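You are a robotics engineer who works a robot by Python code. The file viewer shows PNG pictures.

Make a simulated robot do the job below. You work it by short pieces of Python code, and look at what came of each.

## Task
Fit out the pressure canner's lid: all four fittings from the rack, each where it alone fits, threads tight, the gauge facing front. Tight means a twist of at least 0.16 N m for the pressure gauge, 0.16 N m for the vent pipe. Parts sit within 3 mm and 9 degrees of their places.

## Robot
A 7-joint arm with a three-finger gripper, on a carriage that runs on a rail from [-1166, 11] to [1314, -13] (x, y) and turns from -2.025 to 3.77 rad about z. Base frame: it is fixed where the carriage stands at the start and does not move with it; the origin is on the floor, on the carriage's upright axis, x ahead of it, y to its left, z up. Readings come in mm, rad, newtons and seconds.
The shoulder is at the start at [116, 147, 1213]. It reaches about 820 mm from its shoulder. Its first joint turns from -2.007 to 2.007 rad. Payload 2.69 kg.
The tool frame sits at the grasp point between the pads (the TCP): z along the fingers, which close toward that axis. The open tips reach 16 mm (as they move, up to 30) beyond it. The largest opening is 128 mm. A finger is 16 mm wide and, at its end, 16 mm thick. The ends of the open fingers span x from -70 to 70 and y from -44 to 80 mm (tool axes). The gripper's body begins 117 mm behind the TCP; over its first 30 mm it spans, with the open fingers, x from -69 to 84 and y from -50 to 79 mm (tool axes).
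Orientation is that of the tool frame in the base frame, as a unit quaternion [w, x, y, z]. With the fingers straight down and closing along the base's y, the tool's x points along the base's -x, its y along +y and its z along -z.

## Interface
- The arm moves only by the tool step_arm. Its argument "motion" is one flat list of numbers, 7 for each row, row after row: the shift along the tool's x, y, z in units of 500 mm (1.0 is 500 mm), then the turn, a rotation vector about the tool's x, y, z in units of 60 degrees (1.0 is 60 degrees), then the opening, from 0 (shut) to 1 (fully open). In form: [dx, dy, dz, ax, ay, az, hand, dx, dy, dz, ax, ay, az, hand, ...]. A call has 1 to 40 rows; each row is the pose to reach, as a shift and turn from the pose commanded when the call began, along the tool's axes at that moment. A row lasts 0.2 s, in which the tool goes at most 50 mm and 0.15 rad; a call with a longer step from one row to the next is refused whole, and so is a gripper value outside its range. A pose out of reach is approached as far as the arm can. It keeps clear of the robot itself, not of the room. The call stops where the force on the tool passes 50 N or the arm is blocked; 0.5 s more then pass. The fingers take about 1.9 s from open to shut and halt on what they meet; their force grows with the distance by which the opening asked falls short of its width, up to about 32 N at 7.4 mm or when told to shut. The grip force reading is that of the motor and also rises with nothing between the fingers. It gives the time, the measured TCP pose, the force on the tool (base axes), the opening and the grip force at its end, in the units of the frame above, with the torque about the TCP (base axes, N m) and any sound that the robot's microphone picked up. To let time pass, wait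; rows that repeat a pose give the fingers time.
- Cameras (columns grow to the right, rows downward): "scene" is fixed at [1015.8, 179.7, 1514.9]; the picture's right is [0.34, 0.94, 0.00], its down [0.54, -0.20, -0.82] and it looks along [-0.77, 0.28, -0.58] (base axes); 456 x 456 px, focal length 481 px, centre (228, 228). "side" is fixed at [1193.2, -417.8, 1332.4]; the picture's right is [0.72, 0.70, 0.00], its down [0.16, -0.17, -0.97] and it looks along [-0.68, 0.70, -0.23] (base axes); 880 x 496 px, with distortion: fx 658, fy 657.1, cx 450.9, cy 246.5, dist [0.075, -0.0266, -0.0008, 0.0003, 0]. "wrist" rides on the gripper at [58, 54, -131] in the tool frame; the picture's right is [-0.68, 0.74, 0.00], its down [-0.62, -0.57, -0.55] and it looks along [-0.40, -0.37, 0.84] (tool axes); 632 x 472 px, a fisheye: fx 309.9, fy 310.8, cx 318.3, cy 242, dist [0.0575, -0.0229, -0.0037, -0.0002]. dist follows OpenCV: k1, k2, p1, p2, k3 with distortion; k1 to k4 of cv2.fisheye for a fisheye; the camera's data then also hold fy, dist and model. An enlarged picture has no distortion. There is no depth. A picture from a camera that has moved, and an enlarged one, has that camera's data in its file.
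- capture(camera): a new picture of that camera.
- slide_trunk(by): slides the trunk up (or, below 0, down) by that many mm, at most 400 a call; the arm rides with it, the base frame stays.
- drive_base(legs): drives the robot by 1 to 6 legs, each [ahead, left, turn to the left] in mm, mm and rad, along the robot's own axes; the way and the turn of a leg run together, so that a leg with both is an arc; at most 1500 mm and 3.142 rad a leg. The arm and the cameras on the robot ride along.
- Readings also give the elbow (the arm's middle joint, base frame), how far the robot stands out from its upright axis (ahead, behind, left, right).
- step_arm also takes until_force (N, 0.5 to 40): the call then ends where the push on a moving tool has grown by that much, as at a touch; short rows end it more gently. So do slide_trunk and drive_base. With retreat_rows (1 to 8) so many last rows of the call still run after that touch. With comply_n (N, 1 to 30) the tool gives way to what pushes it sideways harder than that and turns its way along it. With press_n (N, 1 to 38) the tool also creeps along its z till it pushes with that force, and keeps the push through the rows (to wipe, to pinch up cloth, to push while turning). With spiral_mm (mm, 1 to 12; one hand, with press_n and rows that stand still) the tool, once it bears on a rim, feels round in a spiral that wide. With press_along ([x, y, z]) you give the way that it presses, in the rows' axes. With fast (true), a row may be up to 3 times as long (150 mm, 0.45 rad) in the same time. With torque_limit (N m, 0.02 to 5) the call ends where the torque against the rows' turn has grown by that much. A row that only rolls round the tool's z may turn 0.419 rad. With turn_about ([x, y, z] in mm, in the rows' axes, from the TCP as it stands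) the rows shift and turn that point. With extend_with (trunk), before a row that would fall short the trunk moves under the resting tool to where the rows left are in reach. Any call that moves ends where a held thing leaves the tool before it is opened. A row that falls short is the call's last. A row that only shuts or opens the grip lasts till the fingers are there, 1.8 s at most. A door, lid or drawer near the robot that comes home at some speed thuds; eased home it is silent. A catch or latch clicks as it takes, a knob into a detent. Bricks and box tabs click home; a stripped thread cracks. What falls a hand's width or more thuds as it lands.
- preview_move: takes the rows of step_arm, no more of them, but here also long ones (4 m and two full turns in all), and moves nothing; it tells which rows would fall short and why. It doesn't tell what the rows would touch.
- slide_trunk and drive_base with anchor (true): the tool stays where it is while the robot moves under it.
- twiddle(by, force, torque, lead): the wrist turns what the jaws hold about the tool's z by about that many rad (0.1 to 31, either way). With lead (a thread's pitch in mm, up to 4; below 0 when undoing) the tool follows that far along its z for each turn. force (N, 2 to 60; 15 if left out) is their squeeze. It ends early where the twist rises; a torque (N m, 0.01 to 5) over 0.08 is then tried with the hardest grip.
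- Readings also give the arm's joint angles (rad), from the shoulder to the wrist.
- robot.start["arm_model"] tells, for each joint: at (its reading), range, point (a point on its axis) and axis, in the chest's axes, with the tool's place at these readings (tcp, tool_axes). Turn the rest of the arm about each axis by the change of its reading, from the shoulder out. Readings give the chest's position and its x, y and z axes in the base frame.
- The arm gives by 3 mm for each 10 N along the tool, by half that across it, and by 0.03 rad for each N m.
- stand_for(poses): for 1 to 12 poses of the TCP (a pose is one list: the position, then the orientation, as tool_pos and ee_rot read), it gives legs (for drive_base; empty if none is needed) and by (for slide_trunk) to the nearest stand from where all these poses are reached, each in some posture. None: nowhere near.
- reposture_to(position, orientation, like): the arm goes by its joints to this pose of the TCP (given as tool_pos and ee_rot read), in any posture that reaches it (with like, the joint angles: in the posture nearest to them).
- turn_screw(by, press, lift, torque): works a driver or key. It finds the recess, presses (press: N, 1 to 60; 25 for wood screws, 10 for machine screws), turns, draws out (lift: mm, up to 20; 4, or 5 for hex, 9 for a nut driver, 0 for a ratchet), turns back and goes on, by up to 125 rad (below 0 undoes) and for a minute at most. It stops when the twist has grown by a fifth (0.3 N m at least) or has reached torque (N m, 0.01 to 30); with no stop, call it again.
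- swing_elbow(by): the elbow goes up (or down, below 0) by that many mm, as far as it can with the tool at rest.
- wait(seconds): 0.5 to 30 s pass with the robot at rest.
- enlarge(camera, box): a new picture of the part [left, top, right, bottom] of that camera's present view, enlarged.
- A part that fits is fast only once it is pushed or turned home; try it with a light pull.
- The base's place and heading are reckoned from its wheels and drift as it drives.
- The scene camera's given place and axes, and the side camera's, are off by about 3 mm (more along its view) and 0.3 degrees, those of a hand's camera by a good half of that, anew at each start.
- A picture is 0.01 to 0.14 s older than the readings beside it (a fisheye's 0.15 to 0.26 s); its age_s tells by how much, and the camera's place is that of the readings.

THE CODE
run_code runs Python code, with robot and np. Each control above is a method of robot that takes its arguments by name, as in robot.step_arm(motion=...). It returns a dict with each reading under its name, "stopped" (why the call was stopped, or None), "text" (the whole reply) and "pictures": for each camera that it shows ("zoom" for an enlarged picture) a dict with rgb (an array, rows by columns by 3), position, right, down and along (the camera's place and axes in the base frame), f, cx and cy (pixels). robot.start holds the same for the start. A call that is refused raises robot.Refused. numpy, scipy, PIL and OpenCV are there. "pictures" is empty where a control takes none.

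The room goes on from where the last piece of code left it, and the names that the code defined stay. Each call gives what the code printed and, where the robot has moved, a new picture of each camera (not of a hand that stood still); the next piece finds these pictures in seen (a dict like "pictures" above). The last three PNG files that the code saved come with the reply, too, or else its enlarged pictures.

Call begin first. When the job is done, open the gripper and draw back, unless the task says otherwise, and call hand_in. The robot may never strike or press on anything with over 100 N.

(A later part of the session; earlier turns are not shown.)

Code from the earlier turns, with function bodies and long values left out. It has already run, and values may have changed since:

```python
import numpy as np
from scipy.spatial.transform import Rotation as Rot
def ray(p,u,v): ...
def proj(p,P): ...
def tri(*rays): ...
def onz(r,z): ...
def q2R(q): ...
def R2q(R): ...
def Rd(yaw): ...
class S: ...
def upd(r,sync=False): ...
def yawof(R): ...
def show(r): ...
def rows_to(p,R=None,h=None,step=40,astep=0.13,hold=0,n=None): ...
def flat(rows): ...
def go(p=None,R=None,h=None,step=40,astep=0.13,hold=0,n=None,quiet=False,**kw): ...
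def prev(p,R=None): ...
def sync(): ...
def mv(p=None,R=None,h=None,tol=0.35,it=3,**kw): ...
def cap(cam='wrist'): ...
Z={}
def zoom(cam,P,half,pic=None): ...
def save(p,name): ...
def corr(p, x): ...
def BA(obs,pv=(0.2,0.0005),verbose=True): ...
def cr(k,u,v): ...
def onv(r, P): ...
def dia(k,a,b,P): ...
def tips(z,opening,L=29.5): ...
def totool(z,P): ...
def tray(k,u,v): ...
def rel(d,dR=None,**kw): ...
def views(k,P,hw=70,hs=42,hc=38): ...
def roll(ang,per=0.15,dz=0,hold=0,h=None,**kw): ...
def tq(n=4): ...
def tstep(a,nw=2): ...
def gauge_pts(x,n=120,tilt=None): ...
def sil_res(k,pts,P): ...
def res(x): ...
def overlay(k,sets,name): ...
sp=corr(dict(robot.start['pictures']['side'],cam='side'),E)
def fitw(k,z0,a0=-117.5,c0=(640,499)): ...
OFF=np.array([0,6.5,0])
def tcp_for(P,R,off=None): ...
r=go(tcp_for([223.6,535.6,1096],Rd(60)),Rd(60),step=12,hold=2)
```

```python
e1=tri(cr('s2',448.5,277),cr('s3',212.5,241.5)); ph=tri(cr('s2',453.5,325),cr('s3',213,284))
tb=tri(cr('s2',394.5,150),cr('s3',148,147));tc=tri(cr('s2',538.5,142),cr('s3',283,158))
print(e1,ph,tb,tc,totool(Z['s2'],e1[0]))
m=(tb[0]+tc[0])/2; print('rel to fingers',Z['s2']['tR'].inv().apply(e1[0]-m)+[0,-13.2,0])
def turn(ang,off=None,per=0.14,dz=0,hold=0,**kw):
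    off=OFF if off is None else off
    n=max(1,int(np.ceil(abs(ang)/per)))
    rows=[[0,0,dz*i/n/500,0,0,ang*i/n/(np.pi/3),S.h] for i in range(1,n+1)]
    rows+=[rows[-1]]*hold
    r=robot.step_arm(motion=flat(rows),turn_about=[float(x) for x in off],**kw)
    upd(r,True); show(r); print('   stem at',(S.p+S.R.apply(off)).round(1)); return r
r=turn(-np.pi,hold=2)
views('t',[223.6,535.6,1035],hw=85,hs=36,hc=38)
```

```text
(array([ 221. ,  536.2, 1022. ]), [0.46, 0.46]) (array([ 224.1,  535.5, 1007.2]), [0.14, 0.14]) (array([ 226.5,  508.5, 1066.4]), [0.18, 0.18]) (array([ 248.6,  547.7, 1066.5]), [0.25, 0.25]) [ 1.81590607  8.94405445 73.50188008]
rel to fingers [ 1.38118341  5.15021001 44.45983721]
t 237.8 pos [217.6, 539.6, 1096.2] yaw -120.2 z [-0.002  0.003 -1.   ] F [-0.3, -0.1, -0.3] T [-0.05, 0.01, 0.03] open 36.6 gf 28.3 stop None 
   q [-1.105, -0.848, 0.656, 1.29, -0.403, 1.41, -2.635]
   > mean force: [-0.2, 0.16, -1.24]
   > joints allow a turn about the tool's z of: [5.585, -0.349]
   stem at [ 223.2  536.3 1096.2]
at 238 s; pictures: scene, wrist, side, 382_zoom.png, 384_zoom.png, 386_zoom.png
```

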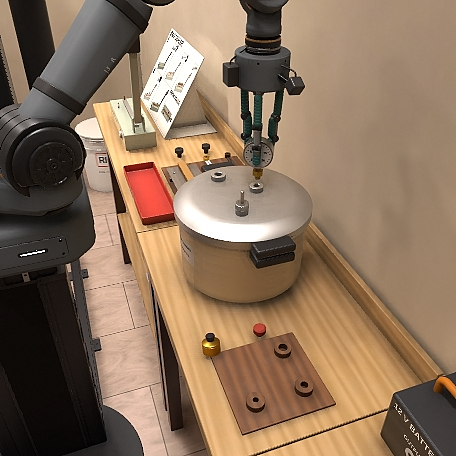

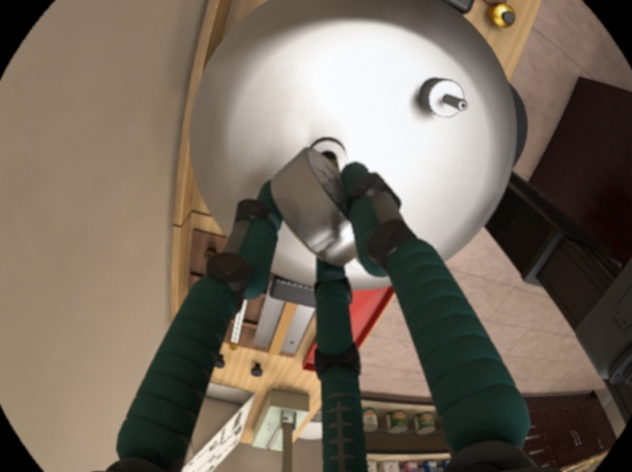

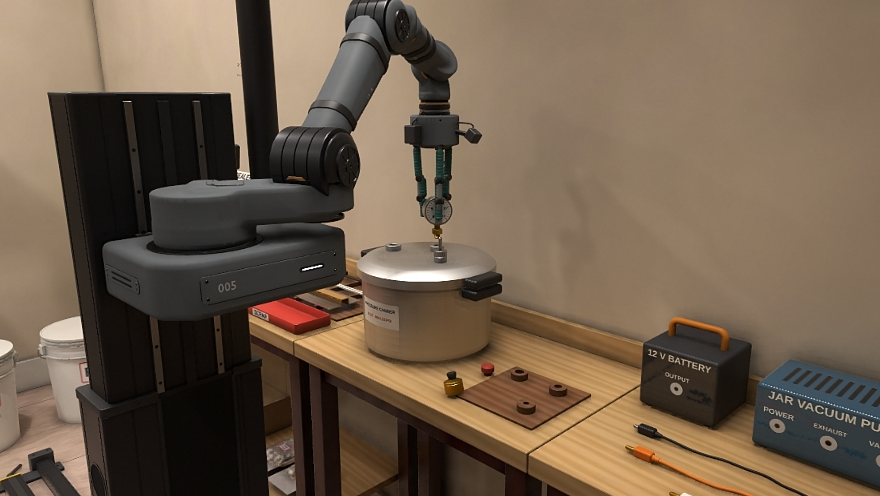

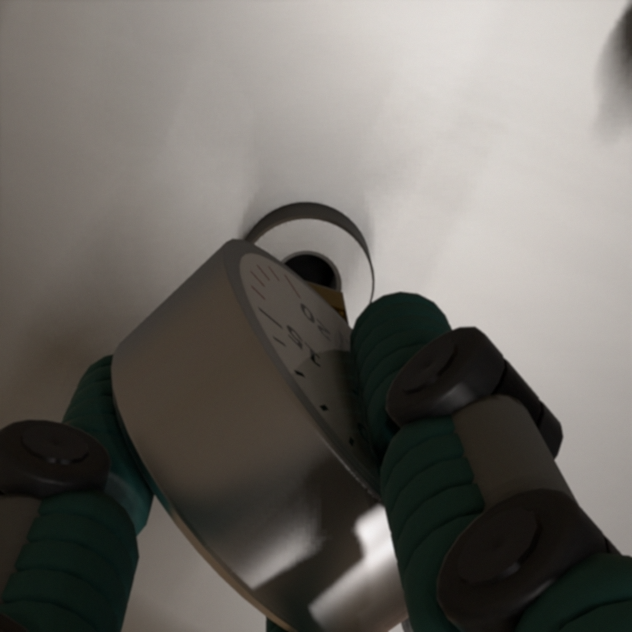

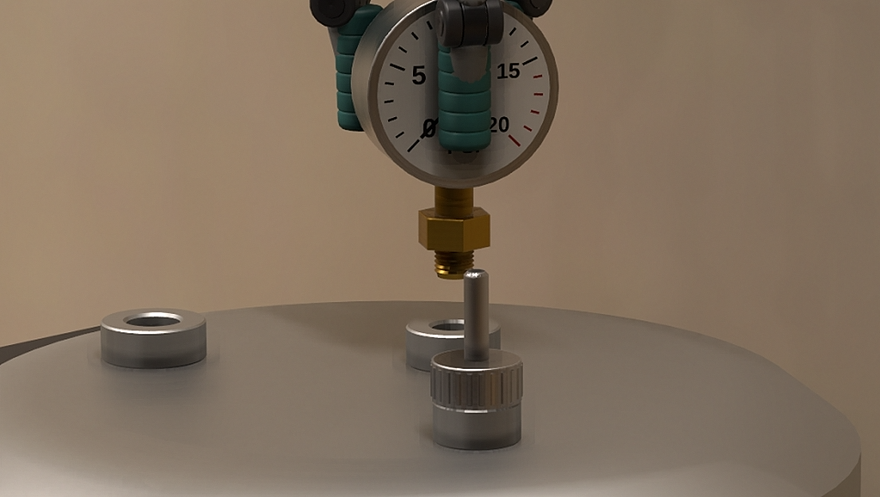

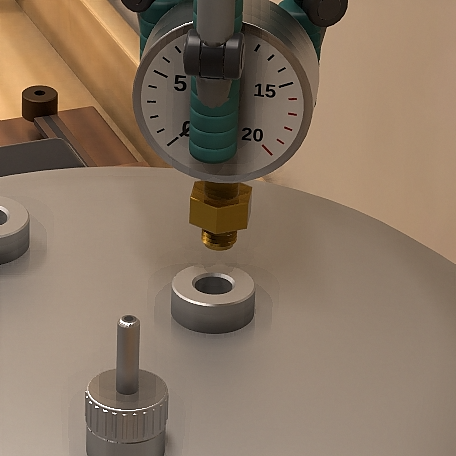

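```python
e2=tri(cr('t2',454,275),cr('t3',219,240.5)); print(e2,totool(Z['t2'],e2[0]))
print('offset',(totool(Z['s2'],e1[0])+totool(Z['t2'],e2[0]))/2)
d=ph[0]-e2[0]; print(d)
r=rel([d[0],d[1],-11],n=3,hold=2)
views('u',[223.6,535.6,1030],hw=85,hs=36,hc=38)
```

```text
(array([ 221.2,  538.4, 1022.2]), [0.34, 0.34]) [ 0.62323547  3.97205379 73.98806908]
offset [ 1.21957077  6.45805412 73.74497458]
[  2.9  -2.9 -15. ]
t 238.9 pos [219.4, 536.5, 1085.8] yaw -120.3 z [-0.002  0.003 -1.   ] F [0.6, 0.2, -1.4] T [-0.03, -0.01, -0.01] open 36.6 gf 28.3 stop None 
   q [-1.08, -0.876, 0.661, 1.328, -0.384, 1.358, -2.613]
   > mean force: [-0.03, 0.14, -1.16]
   > joints allow a turn about the tool's z of: [5.585, -0.349]
at 239 s; pictures: scene, wrist, side, 390_zoom.png, 392_zoom.png, 394_zoom.png
```

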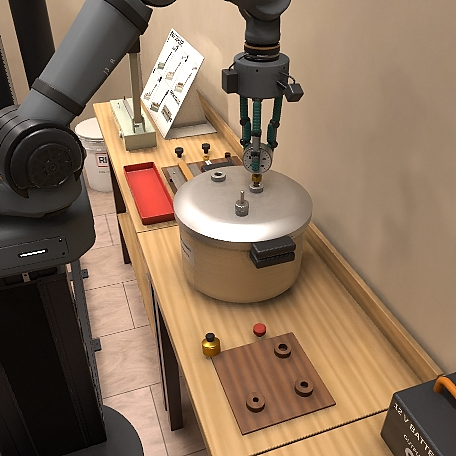

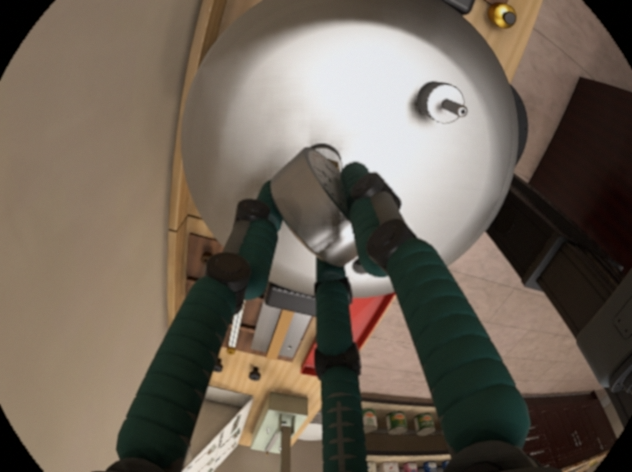

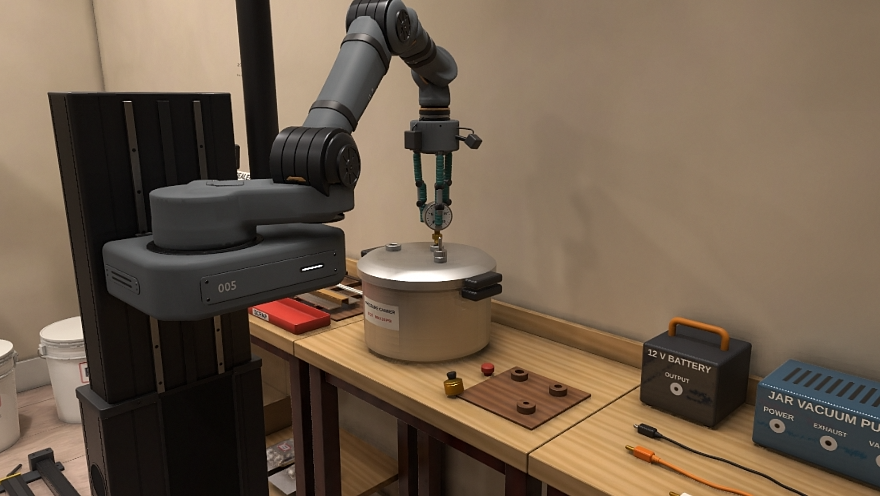

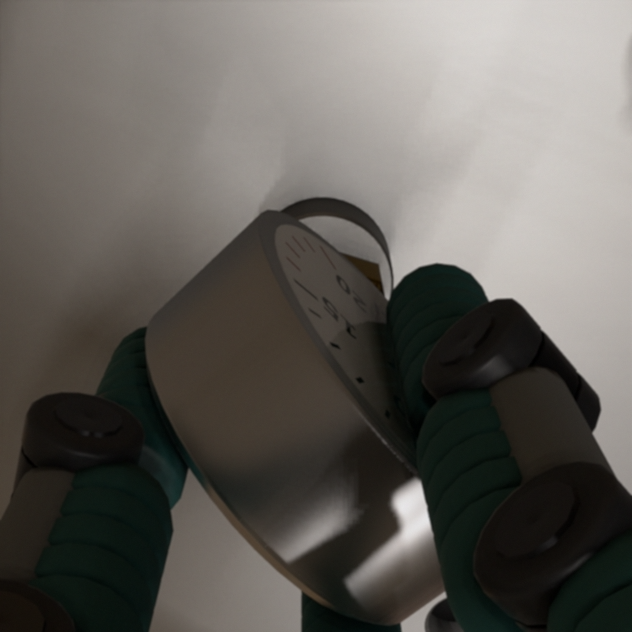

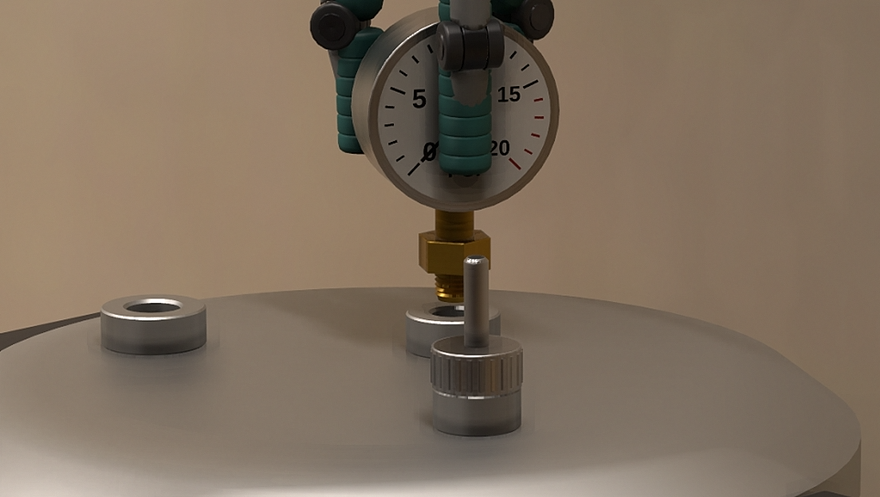

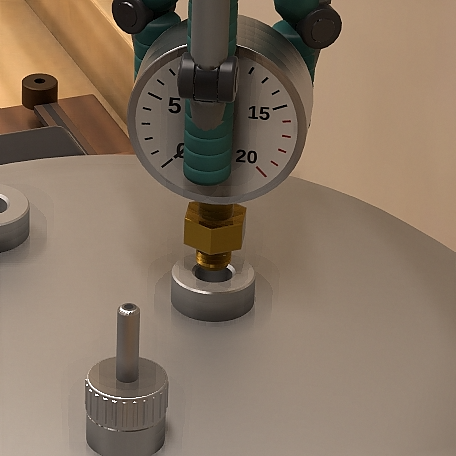

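```python
OFF=np.array([1.25,6.5,0])
r=rel([0,0,-12],n=12,until_force=4)
r=roll(0,hold=6,press_n=5)
views('u',[223.6,535.6,1030],hw=85,hs=36,hc=38)
```

```text
t 241.2 pos [219.7, 536.8, 1079.7] yaw -120.3 z [-0.003  0.005 -1.   ] F [-0.6, 1.3, -1.2] T [0.04, 0.04, 0.0] open 36.6 gf 28.1 stop stopped in row 9: the force on the tool changed by as much as was asked; the commanded pose now lies on the row's line, as far along as the tool got 
   q [-1.075, -0.883, 0.67, 1.335, -0.377, 1.337, -2.602]
   > joints allow a turn about the tool's z of: [5.585, -0.349]
   > stopped in row 9: the force on the tool changed by as much as was asked; the commanded pose now lies on the row's line, as far along as the tool got
t 242.7 pos [219.9, 536.7, 1079.6] yaw -120.2 z [-0.004  0.007 -1.   ] F [-2.3, 1.4, 2.3] T [0.1, 0.11, 0.02] open 36.6 gf 28.0 stop None 
   q [-1.07, -0.888, 0.668, 1.339, -0.372, 1.328, -2.602]
   > mean force: [-1.69, 1.68, 3.29]
   > joints allow a turn about the tool's z of: [5.585, -0.349]
at 243 s; pictures: scene, wrist, side, 399_zoom.png, 401_zoom.png, 403_zoom.png
```

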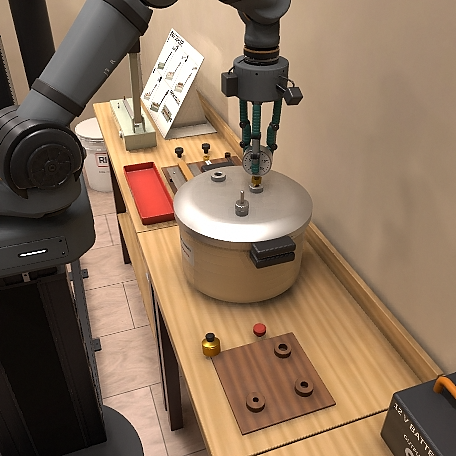

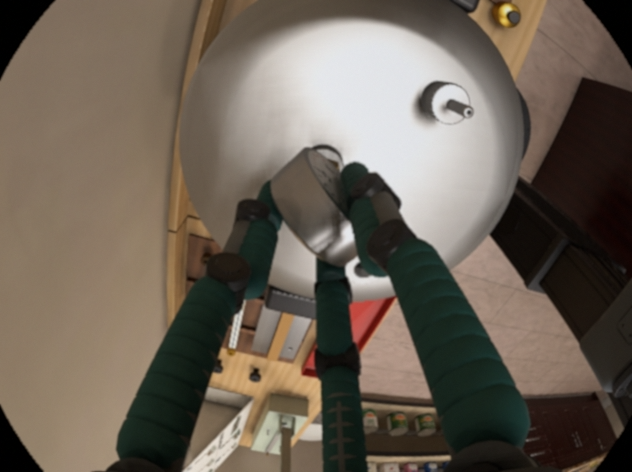

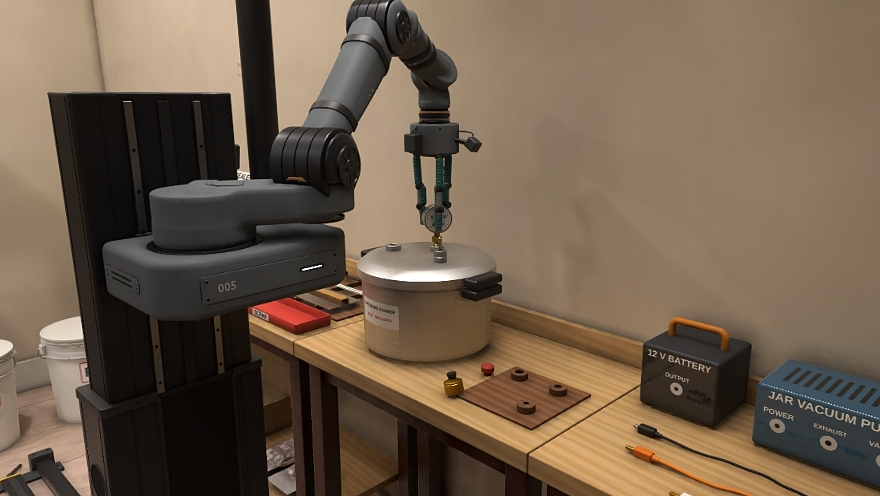

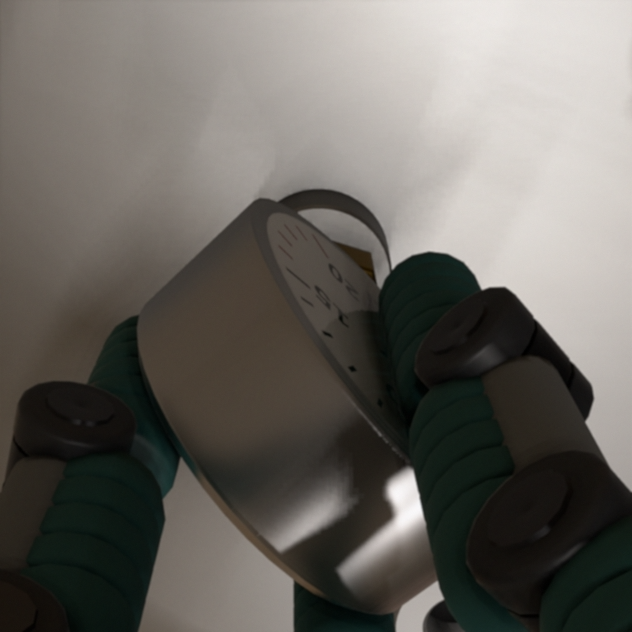

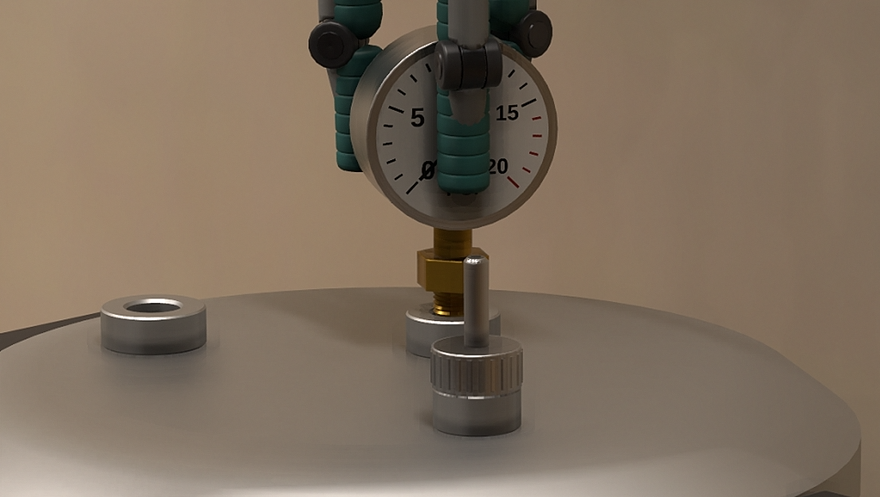

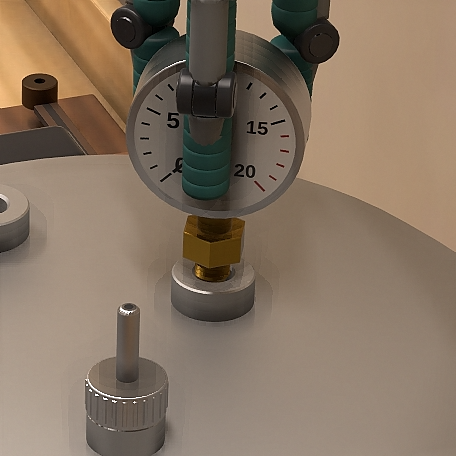

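```python
r=rel([-0.5,0.5,0],n=1,hold=3)
r=roll(0,hold=8,press_n=6)
Z['n0']=zoom('side',[223.6,535.6,1030],36); Z['n0']['cam']='side'
Z['n1']=zoom('scene',[223.6,535.6,1030],38); Z['n1']['cam']='scene'
```

```text
t 243.6 pos [219.9, 536.7, 1079.6] yaw -120.3 z [-0.004  0.007 -1.   ] F [-2.2, 0.6, 2.5] T [0.09, 0.12, 0.0] open 36.6 gf 28.3 stop None 
   q [-1.07, -0.888, 0.668, 1.339, -0.372, 1.328, -2.602]
   > mean force: [-2.03, 1.89, 2.37]
   > joints allow a turn about the tool's z of: [5.585, -0.349]
t 245.6 pos [219.7, 536.8, 1079.3] yaw -120.3 z [-0.004  0.007 -1.   ] F [-1.9, 0.6, 5.1] T [0.1, 0.12, 0.0] open 36.6 gf 28.2 stop None 
   q [-1.07, -0.887, 0.67, 1.339, -0.372, 1.328, -2.602]
   > mean force: [-2.04, 1.34, 4.72]
   > joints allow a turn about the tool's z of: [5.585, -0.349]
at 246 s; pictures: scene, wrist, side, 408_zoom.png, 410_zoom.png
```

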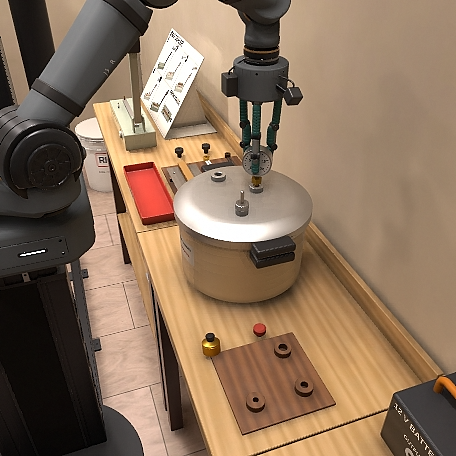

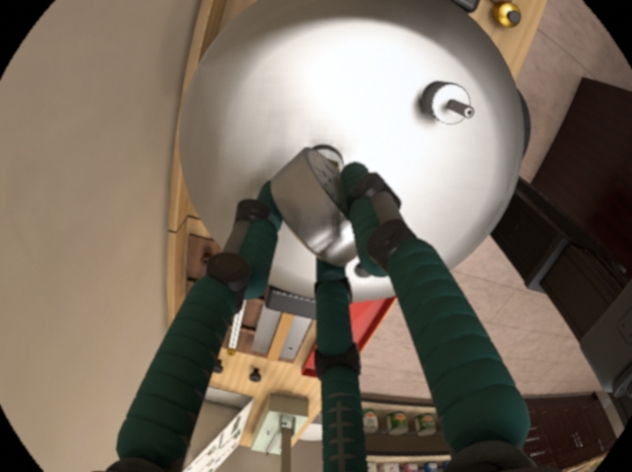

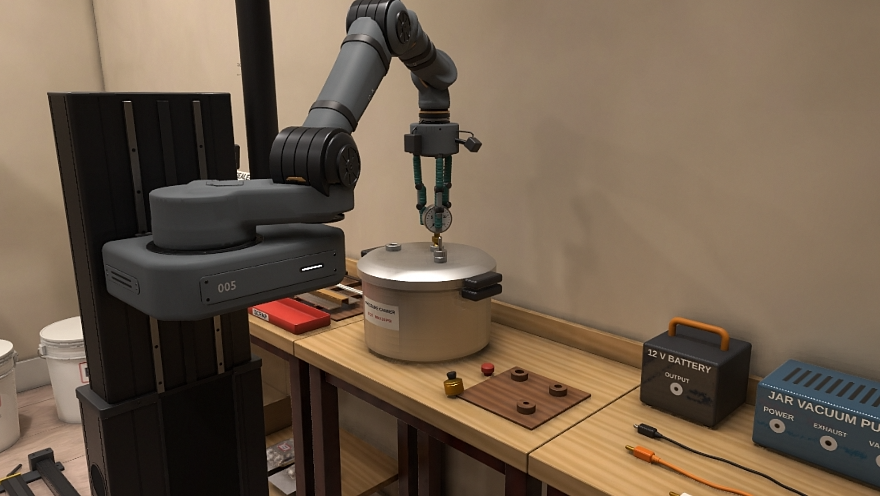

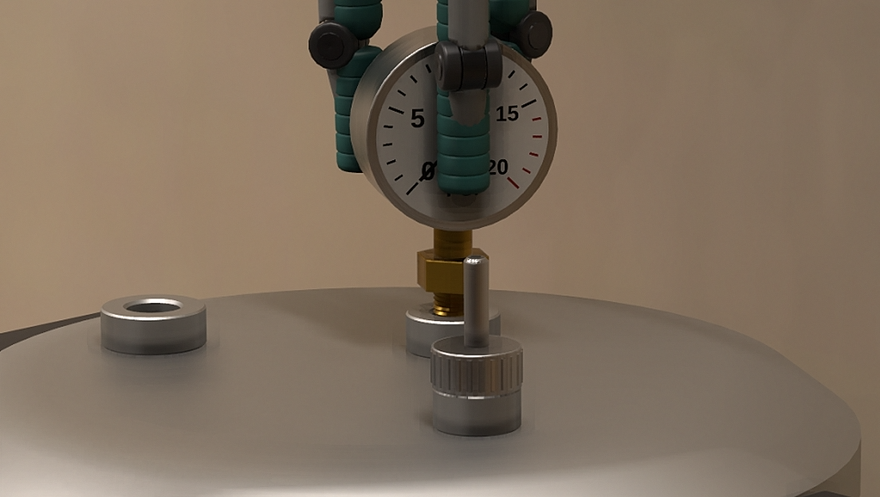

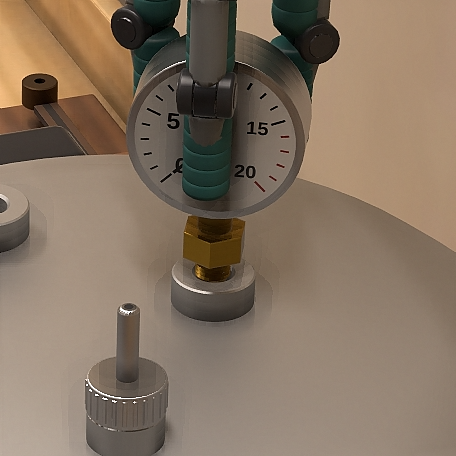

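```python
for i in range(3):
    r=turn(0.7,per=0.1,press_n=5,torque_limit=0.15)
    if r['stopped']: break
Z['n0']=zoom('side',[223.6,535.6,1030],36); Z['n0']['cam']='side'
Z['n1']=zoom('scene',[223.6,535.6,1030],38); Z['n1']['cam']='scene'
```

```text
t 247.4 pos [220.4, 541.2, 1075.6] yaw -159.9 z [ 0.004  0.001 -1.   ] F [-4.2, 4.1, 6.0] T [-0.14, -0.06, 0.01] open 36.6 gf 28.1 stop None 
   q [-1.091, -0.855, 0.688, 1.323, -0.379, 1.337, -1.923]
   > joints allow a turn about the tool's z of: [4.887, -1.047]
   stem at [ 223.8  535.5 1075.6]
t 249.2 pos [225.3, 542.2, 1075.5] yaw 159.9 z [-0.001 -0.004 -1.   ] F [-3.1, 5.1, 3.5] T [-0.13, -0.04, 0.01] open 36.6 gf 28.1 stop None 
   q [-1.096, -0.838, 0.682, 1.332, -0.375, 1.333, -1.232]
   > joints allow a turn about the tool's z of: [4.189, -1.745]
   stem at [ 224.2  535.7 1075.5]
t 251.0 pos [229.4, 541.8, 1075.7] yaw 119.5 z [-0.002 -0.003 -1.   ] F [-5.1, 5.2, 4.1] T [-0.17, -0.01, 0.0] open 36.6 gf 28.4 stop None 
   q [-1.096, -0.829, 0.67, 1.356, -0.365, 1.316, -0.536]
   > joints allow a turn about the tool's z of: [3.491, -2.443]
   stem at [ 224.4  537.5 1075.7]
at 251 s; pictures: scene, wrist, side, 416_zoom.png, 418_zoom.png
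```

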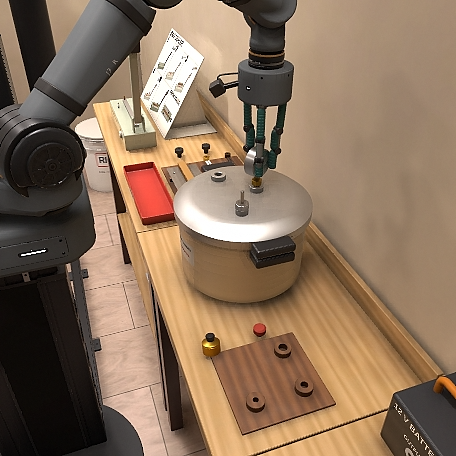

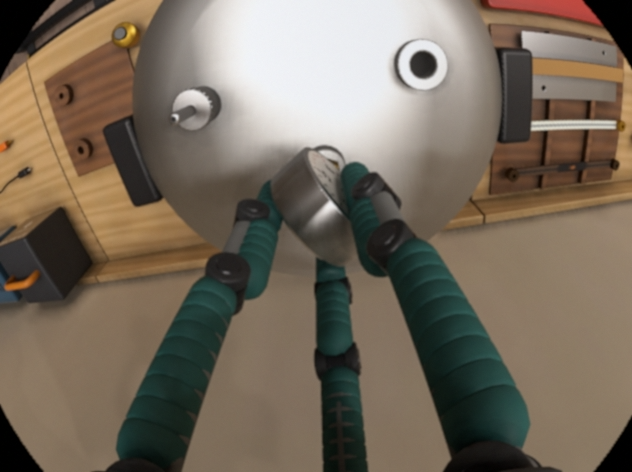

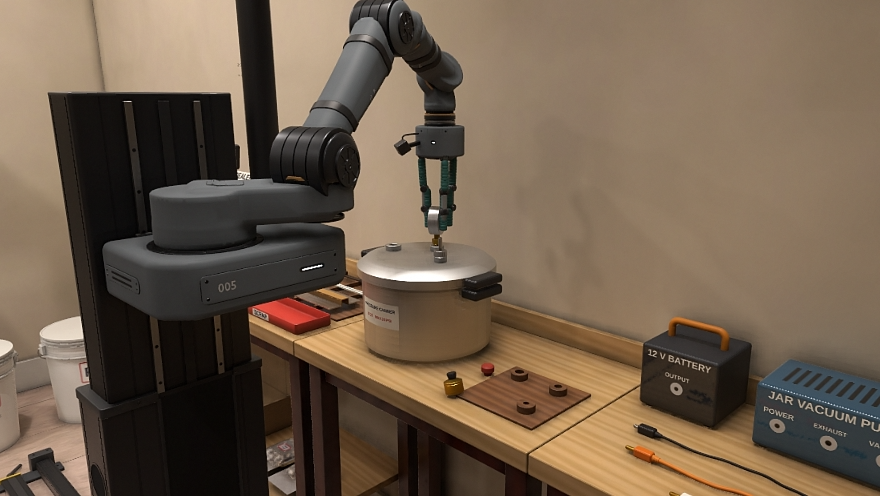

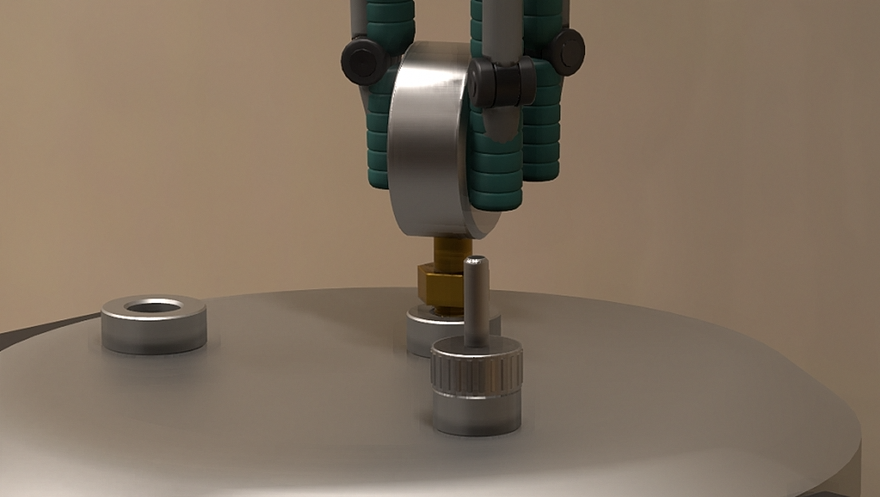

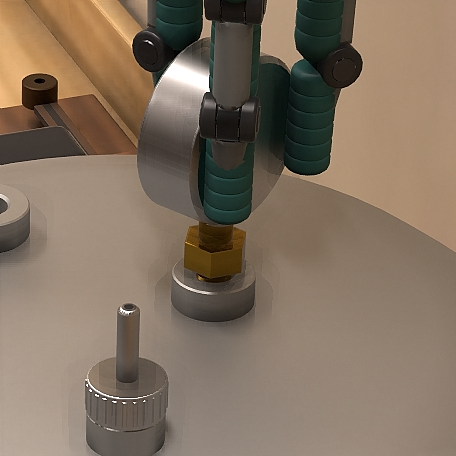

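```python
def meanF(r):
    for l in r['text'].split('\n'):
        if l.startswith('mean force'): return np.array(eval(l.split(':')[1]))
    return np.array(r['ft_force'])
def relax(fz=None,it=3,tol=1.6):
    r=robot.wait(seconds=0.5); upd(r); F=meanF(r)
    for i in range(it):
        d=np.array([F[0]*0.17,F[1]*0.17,0 if fz is None else (F[2]-fz)*0.3])
        if np.hypot(F[0],F[1])<tol and abs(d[2])<0.4: break
        r=rel(d,n=1,hold=3,quiet=True); F=meanF(r)
    print('   relaxed F',F,'T',r['wrist_torque'],'pos',r['tool_pos'])
relax()
for i in range(4):
    r=turn(0.83,per=0.1,press_n=4,torque_limit=0.15)
    if r['stopped']: break
    relax()
Z['n0']=zoom('side',[223.6,535.6,1030],36); Z['n0']['cam']='side'
Z['n1']=zoom('scene',[223.6,535.6,1030],38); Z['n1']['cam']='scene'
```

```text
relaxed F [-0.73  0.91  5.2 ] T [-0.07, 0.01, 0.02] pos [229.4, 541.8, 1075.7]
t 255.4 pos [231.3, 535.6, 1074.3] yaw 72.2 z [-0.006  0.001 -1.   ] F [-0.3, 2.1, 3.1] T [-0.05, -0.01, 0.01] open 36.6 gf 28.2 stop None 
   q [-1.1, -0.826, 0.648, 1.4, -0.354, 1.286, 0.302]
   > joints allow a turn about the tool's z of: [2.618, -3.316]
   stem at [ 224.7  536.4 1074.3]
   relaxed F [-0.51  1.51  3.7 ] T [-0.06, 0.0, 0.04] pos [231.3, 535.6, 1074.3]
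t 258.1 pos [228.1, 531.1, 1074.5] yaw 24.1 z [-0.003  0.003 -1.   ] F [1.2, 0.2, 3.6] T [0.01, 0.05, 0.05] open 36.6 gf 28.6 stop None 
   q [-1.117, -0.815, 0.628, 1.442, -0.347, 1.258, 1.157]
   > joints allow a turn about the tool's z of: [1.92, -4.014]
   stem at [ 224.3  536.5 1074.5]
   relaxed F [ 0.87 -0.38  3.86] T [0.02, 0.04, 0.03] pos [228.1, 531.1, 1074.5]
t 260.8 pos [224.0, 528.5, 1073.6] yaw -23.0 z [ 0.     0.002 -1.   ] F [0.8, -1.4, 0.4] T [0.19, -0.06, -0.02] open 36.6 gf 28.4 stop None 
   q [-1.152, -0.787, 0.616, 1.463, -0.347, 1.248, 1.995]
   > joints allow a turn about the tool's z of: [1.047, -4.887]
   stem at [ 225.4  535.  1073.6]
   relaxed F [ 0.78 -1.34 -0.38] T [0.24, -0.1, -0.04] pos [224.0, 528.5, 1073.6]
t 263.5 pos [219.7, 532.7, 1073.7] yaw -70.7 z [ 0.004  0.002 -1.   ] F [0.9, -2.1, 2.3] T [-0.02, -0.02, -0.01] open 36.6 gf 28.4 stop None 
   q [-1.201, -0.735, 0.618, 1.461, -0.351, 1.25, 2.82]
   > joints allow a turn about the tool's z of: [0.175, -5.76]
   stem at [ 225.4  536.  1073.7]
   relaxed F [ 0.15 -0.12  2.59] T [-0.01, 0.02, -0.06] pos [219.7, 532.7, 1073.7]
at 265 s; pictures: scene, wrist, side, 433_zoom.png, 435_zoom.png
```

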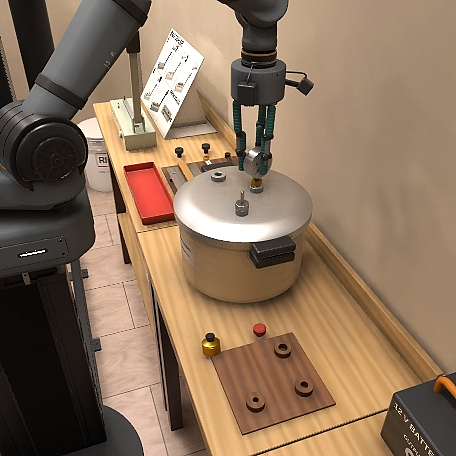

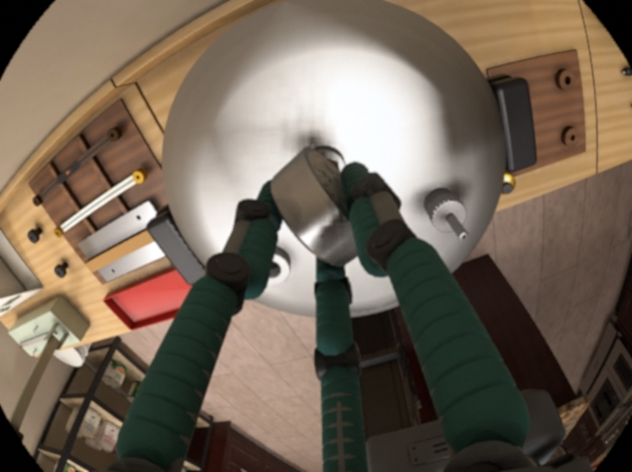

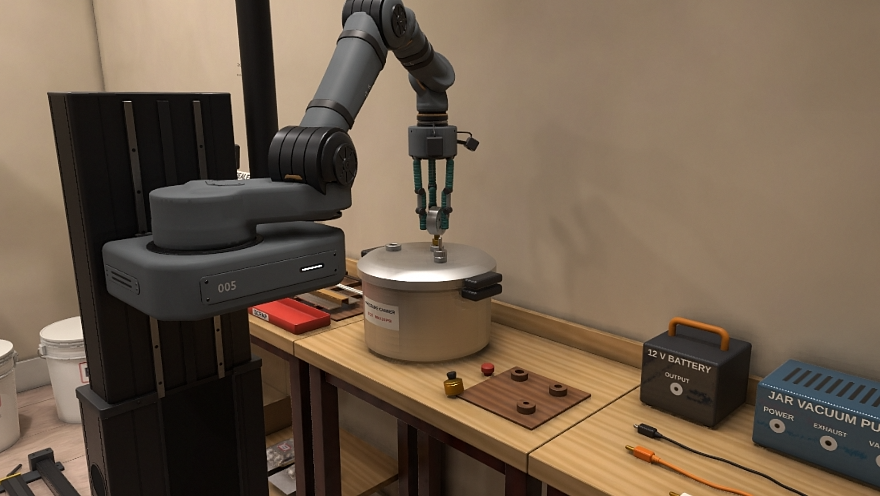

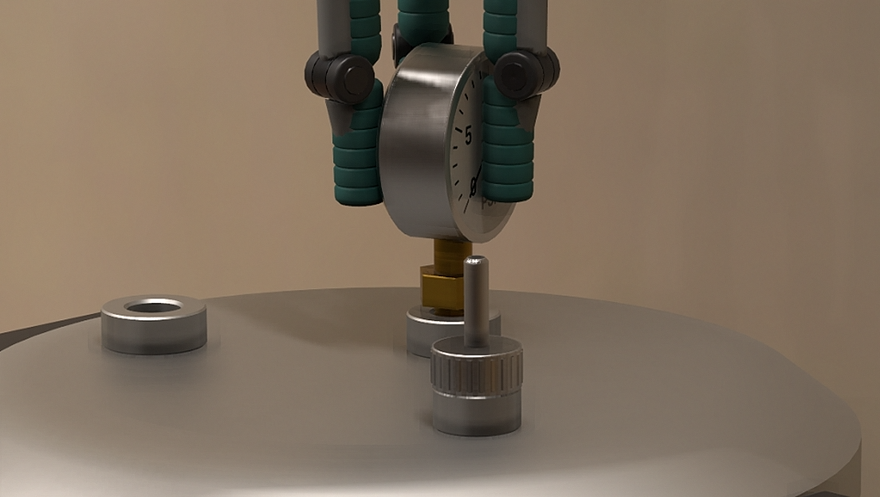

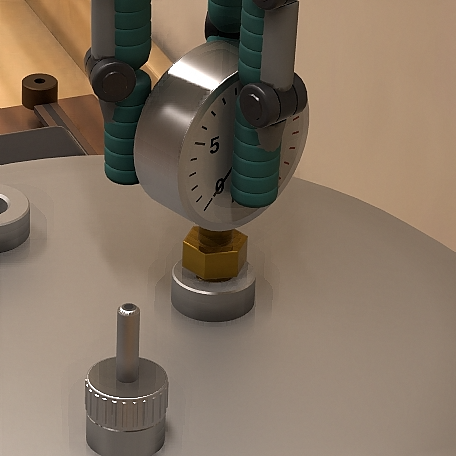

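```python
r=rel([0,0,3.0],n=3,hold=3)
Fz=meanF(r)[2]
r=rel([0,0,-1.7],n=2,hold=3)
if Fz<-4:
    r=go(h=90/128,hold=3)
    r=turn(-np.pi,hold=1)
    r=rel(S.R.apply([1.25,0,0]),n=1,hold=1,h=48/128)
    OFF=np.array([0,6.5,0])
    r=go(hold=2)
views('u',[223.6,535.6,1050],hw=85,hs=36,hc=38)
```

```text
t 266.2 pos [219.7, 532.7, 1073.7] yaw -70.6 z [ 0.004  0.002 -1.   ] F [-0.4, -2.6, -5.0] T [0.06, 0.04, -0.05] open 36.6 gf 28.7 stop None 
   q [-1.199, -0.737, 0.616, 1.464, -0.351, 1.25, 2.82]
   > mean force: [-0.42, -2.6, -5.2]
   > joints allow a turn about the tool's z of: [0.175, -5.76]
t 267.3 pos [219.7, 532.7, 1073.7] yaw -70.6 z [ 0.004  0.002 -1.   ] F [-1.0, -1.9, -0.4] T [0.05, -0.04, -0.04] open 36.6 gf 27.5 stop None 
   q [-1.199, -0.735, 0.618, 1.461, -0.351, 1.25, 2.819]
   > mean force: [-0.55, -2.36, -0.71]
   > joints allow a turn about the tool's z of: [0.175, -5.76]
t 269.1 pos [219.4, 533.5, 1074.0] yaw -70.6 z [ 0.003  0.    -1.   ] F [0.3, -0.1, 0.4] T [0.0, 0.01, 0.04] open 90.2 gf 0.2 stop None 
   q [-1.201, -0.73, 0.62, 1.454, -0.351, 1.258, 2.812]
   > mean force: [-0.31, -0.46, 0.07]
   > joints allow a turn about the tool's z of: [0.175, -5.76]
t 274.2 pos [231.1, 538.0, 1074.0] yaw 109.6 z [ 0.001  0.004 -1.   ] F [0.0, 0.4, -0.9] T [0.03, 0.02, 0.02] open 90.2 gf 0.1 stop None 
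   q [-1.093, -0.838, 0.663, 1.374, -0.365, 1.3, -0.344]
   > joints allow a turn about the tool's z of: [3.316, -2.618]
   stem at [ 225.4  534.6 1074. ]
t 275.2 pos [230.9, 539.3, 1074.6] yaw 109.5 z [ 0.001  0.004 -1.   ] F [-0.1, 0.4, 0.4] T [0.02, 0.02, -0.01] open 47.7 gf 0.2 stop None 
   q [-1.093, -0.838, 0.663, 1.374, -0.365, 1.3, -0.344]
   > joints allow a turn about the tool's z of: [3.316, -2.618]
t 275.9 pos [230.8, 539.3, 1074.5] yaw 109.5 z [ 0.001  0.004 -1.   ] F [0.5, -0.8, 0.1] T [-0.01, 0.0, -0.03] open 47.7 gf 0.0 stop None 
   q [-1.093, -0.838, 0.663, 1.374, -0.365, 1.299, -0.344]
   > mean force: [0.1, -0.09, 0.24]
   > joints allow a turn about the tool's z of: [3.316, -2.618]
at 276 s; pictures: scene, wrist, side, 444_zoom.png, 446_zoom.png, 448_zoom.png
```

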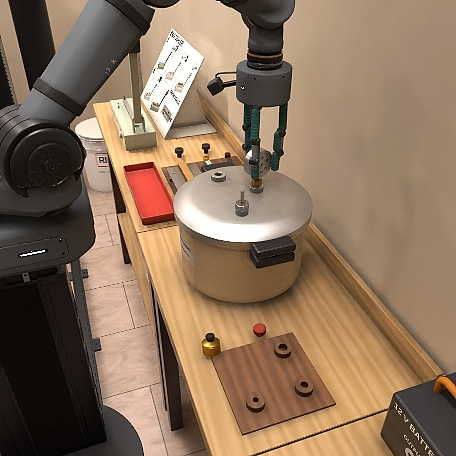

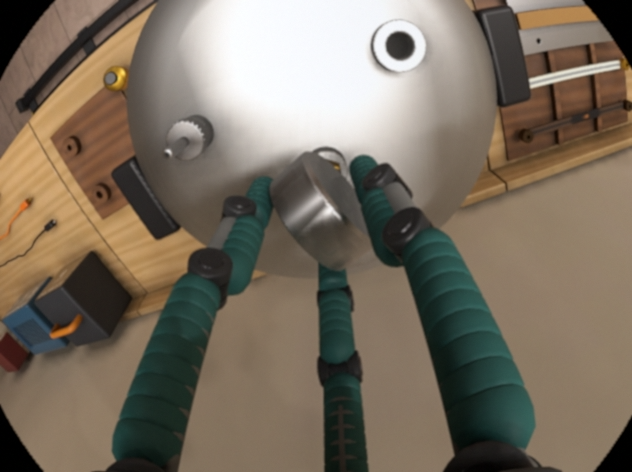

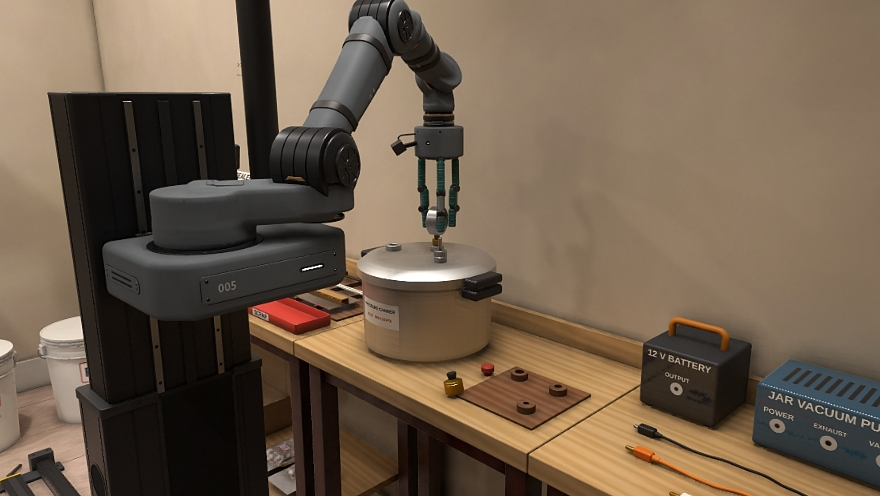

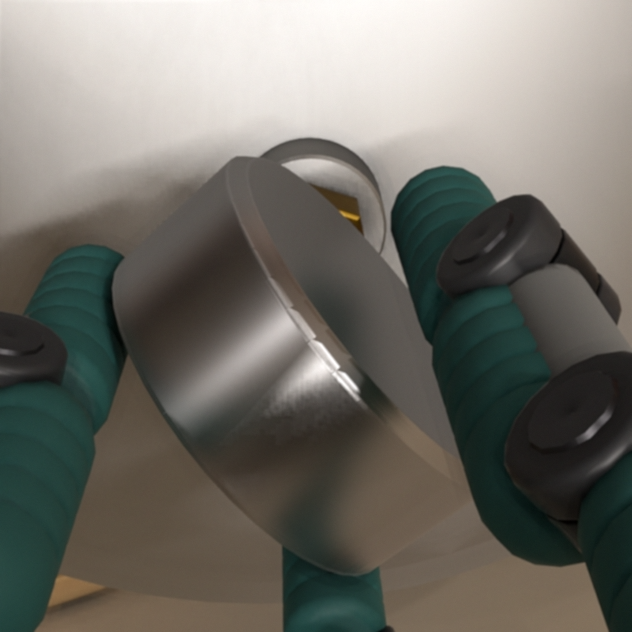

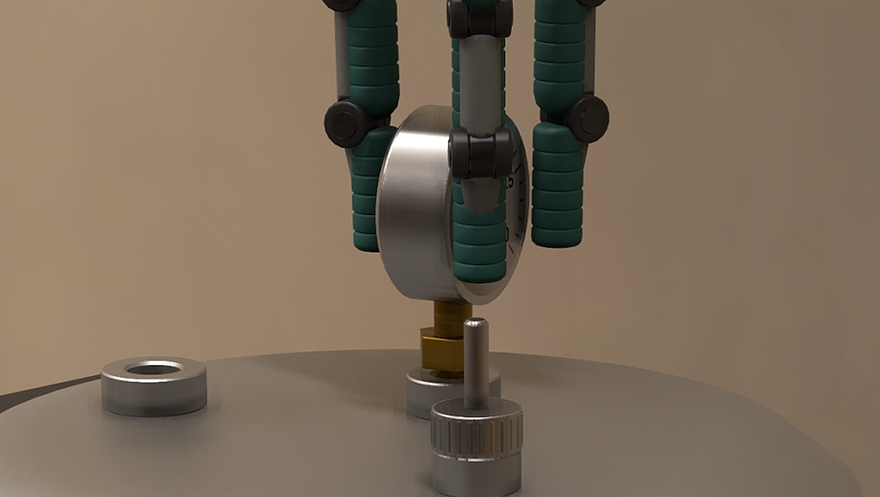

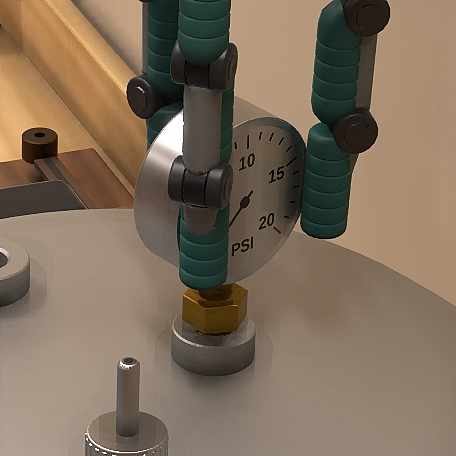

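```python
def ggrip():
    go(h=35/128,hold=2,quiet=True); r=go(h=0,hold=2); relax()
def stroke(total=np.pi,parts=4,per=0.08):
    for i in range(parts):
        r=turn(total/parts,per=per,press_n=3,torque_limit=0.11)
        if r['stopped']: return False
        relax()
        if abs(S.last['wrist_torque'][2])>0.12: return False
    return True
def gback():
    r=rel([0,0,1.0],n=1,hold=1,quiet=True)
    r=go(h=90/128,hold=3,quiet=True)
    r=turn(-np.pi,hold=1)
    r=go(h=48/128,hold=2,quiet=True)
ggrip()
ok=stroke()
print(ok)
Z['n0']=zoom('side',[223.6,535.6,1030],36); Z['n0']['cam']='side'
Z['n1']=zoom('scene',[223.6,535.6,1030],38); Z['n1']['cam']='scene'
```

```text
t 278.1 pos [230.9, 539.6, 1074.5] yaw 109.5 z [-0.001  0.006 -1.   ] F [0.6, 1.6, 0.9] T [0.03, 0.05, 0.01] open 36.9 gf 29.1 stop None 
   q [-1.089, -0.841, 0.661, 1.379, -0.363, 1.293, -0.34]
   > mean force: [0.36, 1.64, 0.09]
   > joints allow a turn about the tool's z of: [3.316, -2.618]
   relaxed F [0.43 0.45 0.44] T [0.0, 0.05, -0.04] pos [230.9, 539.6, 1074.5]
t 281.9 pos [230.1, 533.5, 1073.2] yaw 64.4 z [ 0.004  0.005 -1.   ] F [-0.7, -0.7, 2.1] T [-0.05, -0.01, 0.05] open 36.9 gf 28.9 stop None 
   q [-1.098, -0.834, 0.644, 1.414, -0.358, 1.274, 0.452]
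   > joints allow a turn about the tool's z of: [2.618, -3.316]
   stem at [ 224.2  536.3 1073.2]
   relaxed F [-0.04 -0.56  2.45] T [-0.05, 0.01, 0.0] pos [230.1, 533.5, 1073.2]
t 284.8 pos [227.6, 530.1, 1072.9] yaw 19.3 z [ 0.002  0.002 -1.   ] F [0.7, -0.2, 3.1] T [0.03, 0.01, 0.03] open 36.9 gf 28.2 stop None 
   q [-1.121, -0.817, 0.63, 1.44, -0.354, 1.26, 1.251]
   > joints allow a turn about the tool's z of: [1.745, -4.189]
   stem at [ 225.4  536.2 1072.9]
   relaxed F [ 0.08 -0.83  3.06] T [-0.04, 0.02, 0.08] pos [227.6, 530.1, 1072.9]
t 287.7 pos [223.1, 529.0, 1072.8] yaw -25.5 z [ 0.004  0.001 -1.   ] F [-0.8, -1.7, 2.8] T [-0.04, -0.07, 0.03] open 36.9 gf 28.9 stop None 
   q [-1.155, -0.784, 0.627, 1.449, -0.353, 1.258, 2.037]
   > joints allow a turn about the tool's z of: [0.873, -5.061]
   stem at [ 225.9  534.9 1072.8]
   relaxed F [ 0.32 -0.68  2.86] T [0.0, 0.0, 0.0] pos [223.0, 528.9, 1072.8]
t 292.3 pos [218.5, 533.9, 1072.7] yaw -70.5 z [ 0.004 -0.001 -1.   ] F [1.4, -0.6, 2.2] T [-0.07, -0.08, 0.04] open 36.9 gf 28.6 stop None 
   q [-1.197, -0.737, 0.627, 1.449, -0.353, 1.26, 2.815]
   > joints allow a turn about the tool's z of: [0.175, -5.76]
   stem at [ 224.6  536.1 1072.7]
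   relaxed F [ 1.42 -0.39  2.69] T [0.01, 0.01, 0.05] pos [218.5, 533.9, 1072.7]
True
at 293 s; pictures: scene, wrist, side, 465_zoom.png, 467_zoom.png
```

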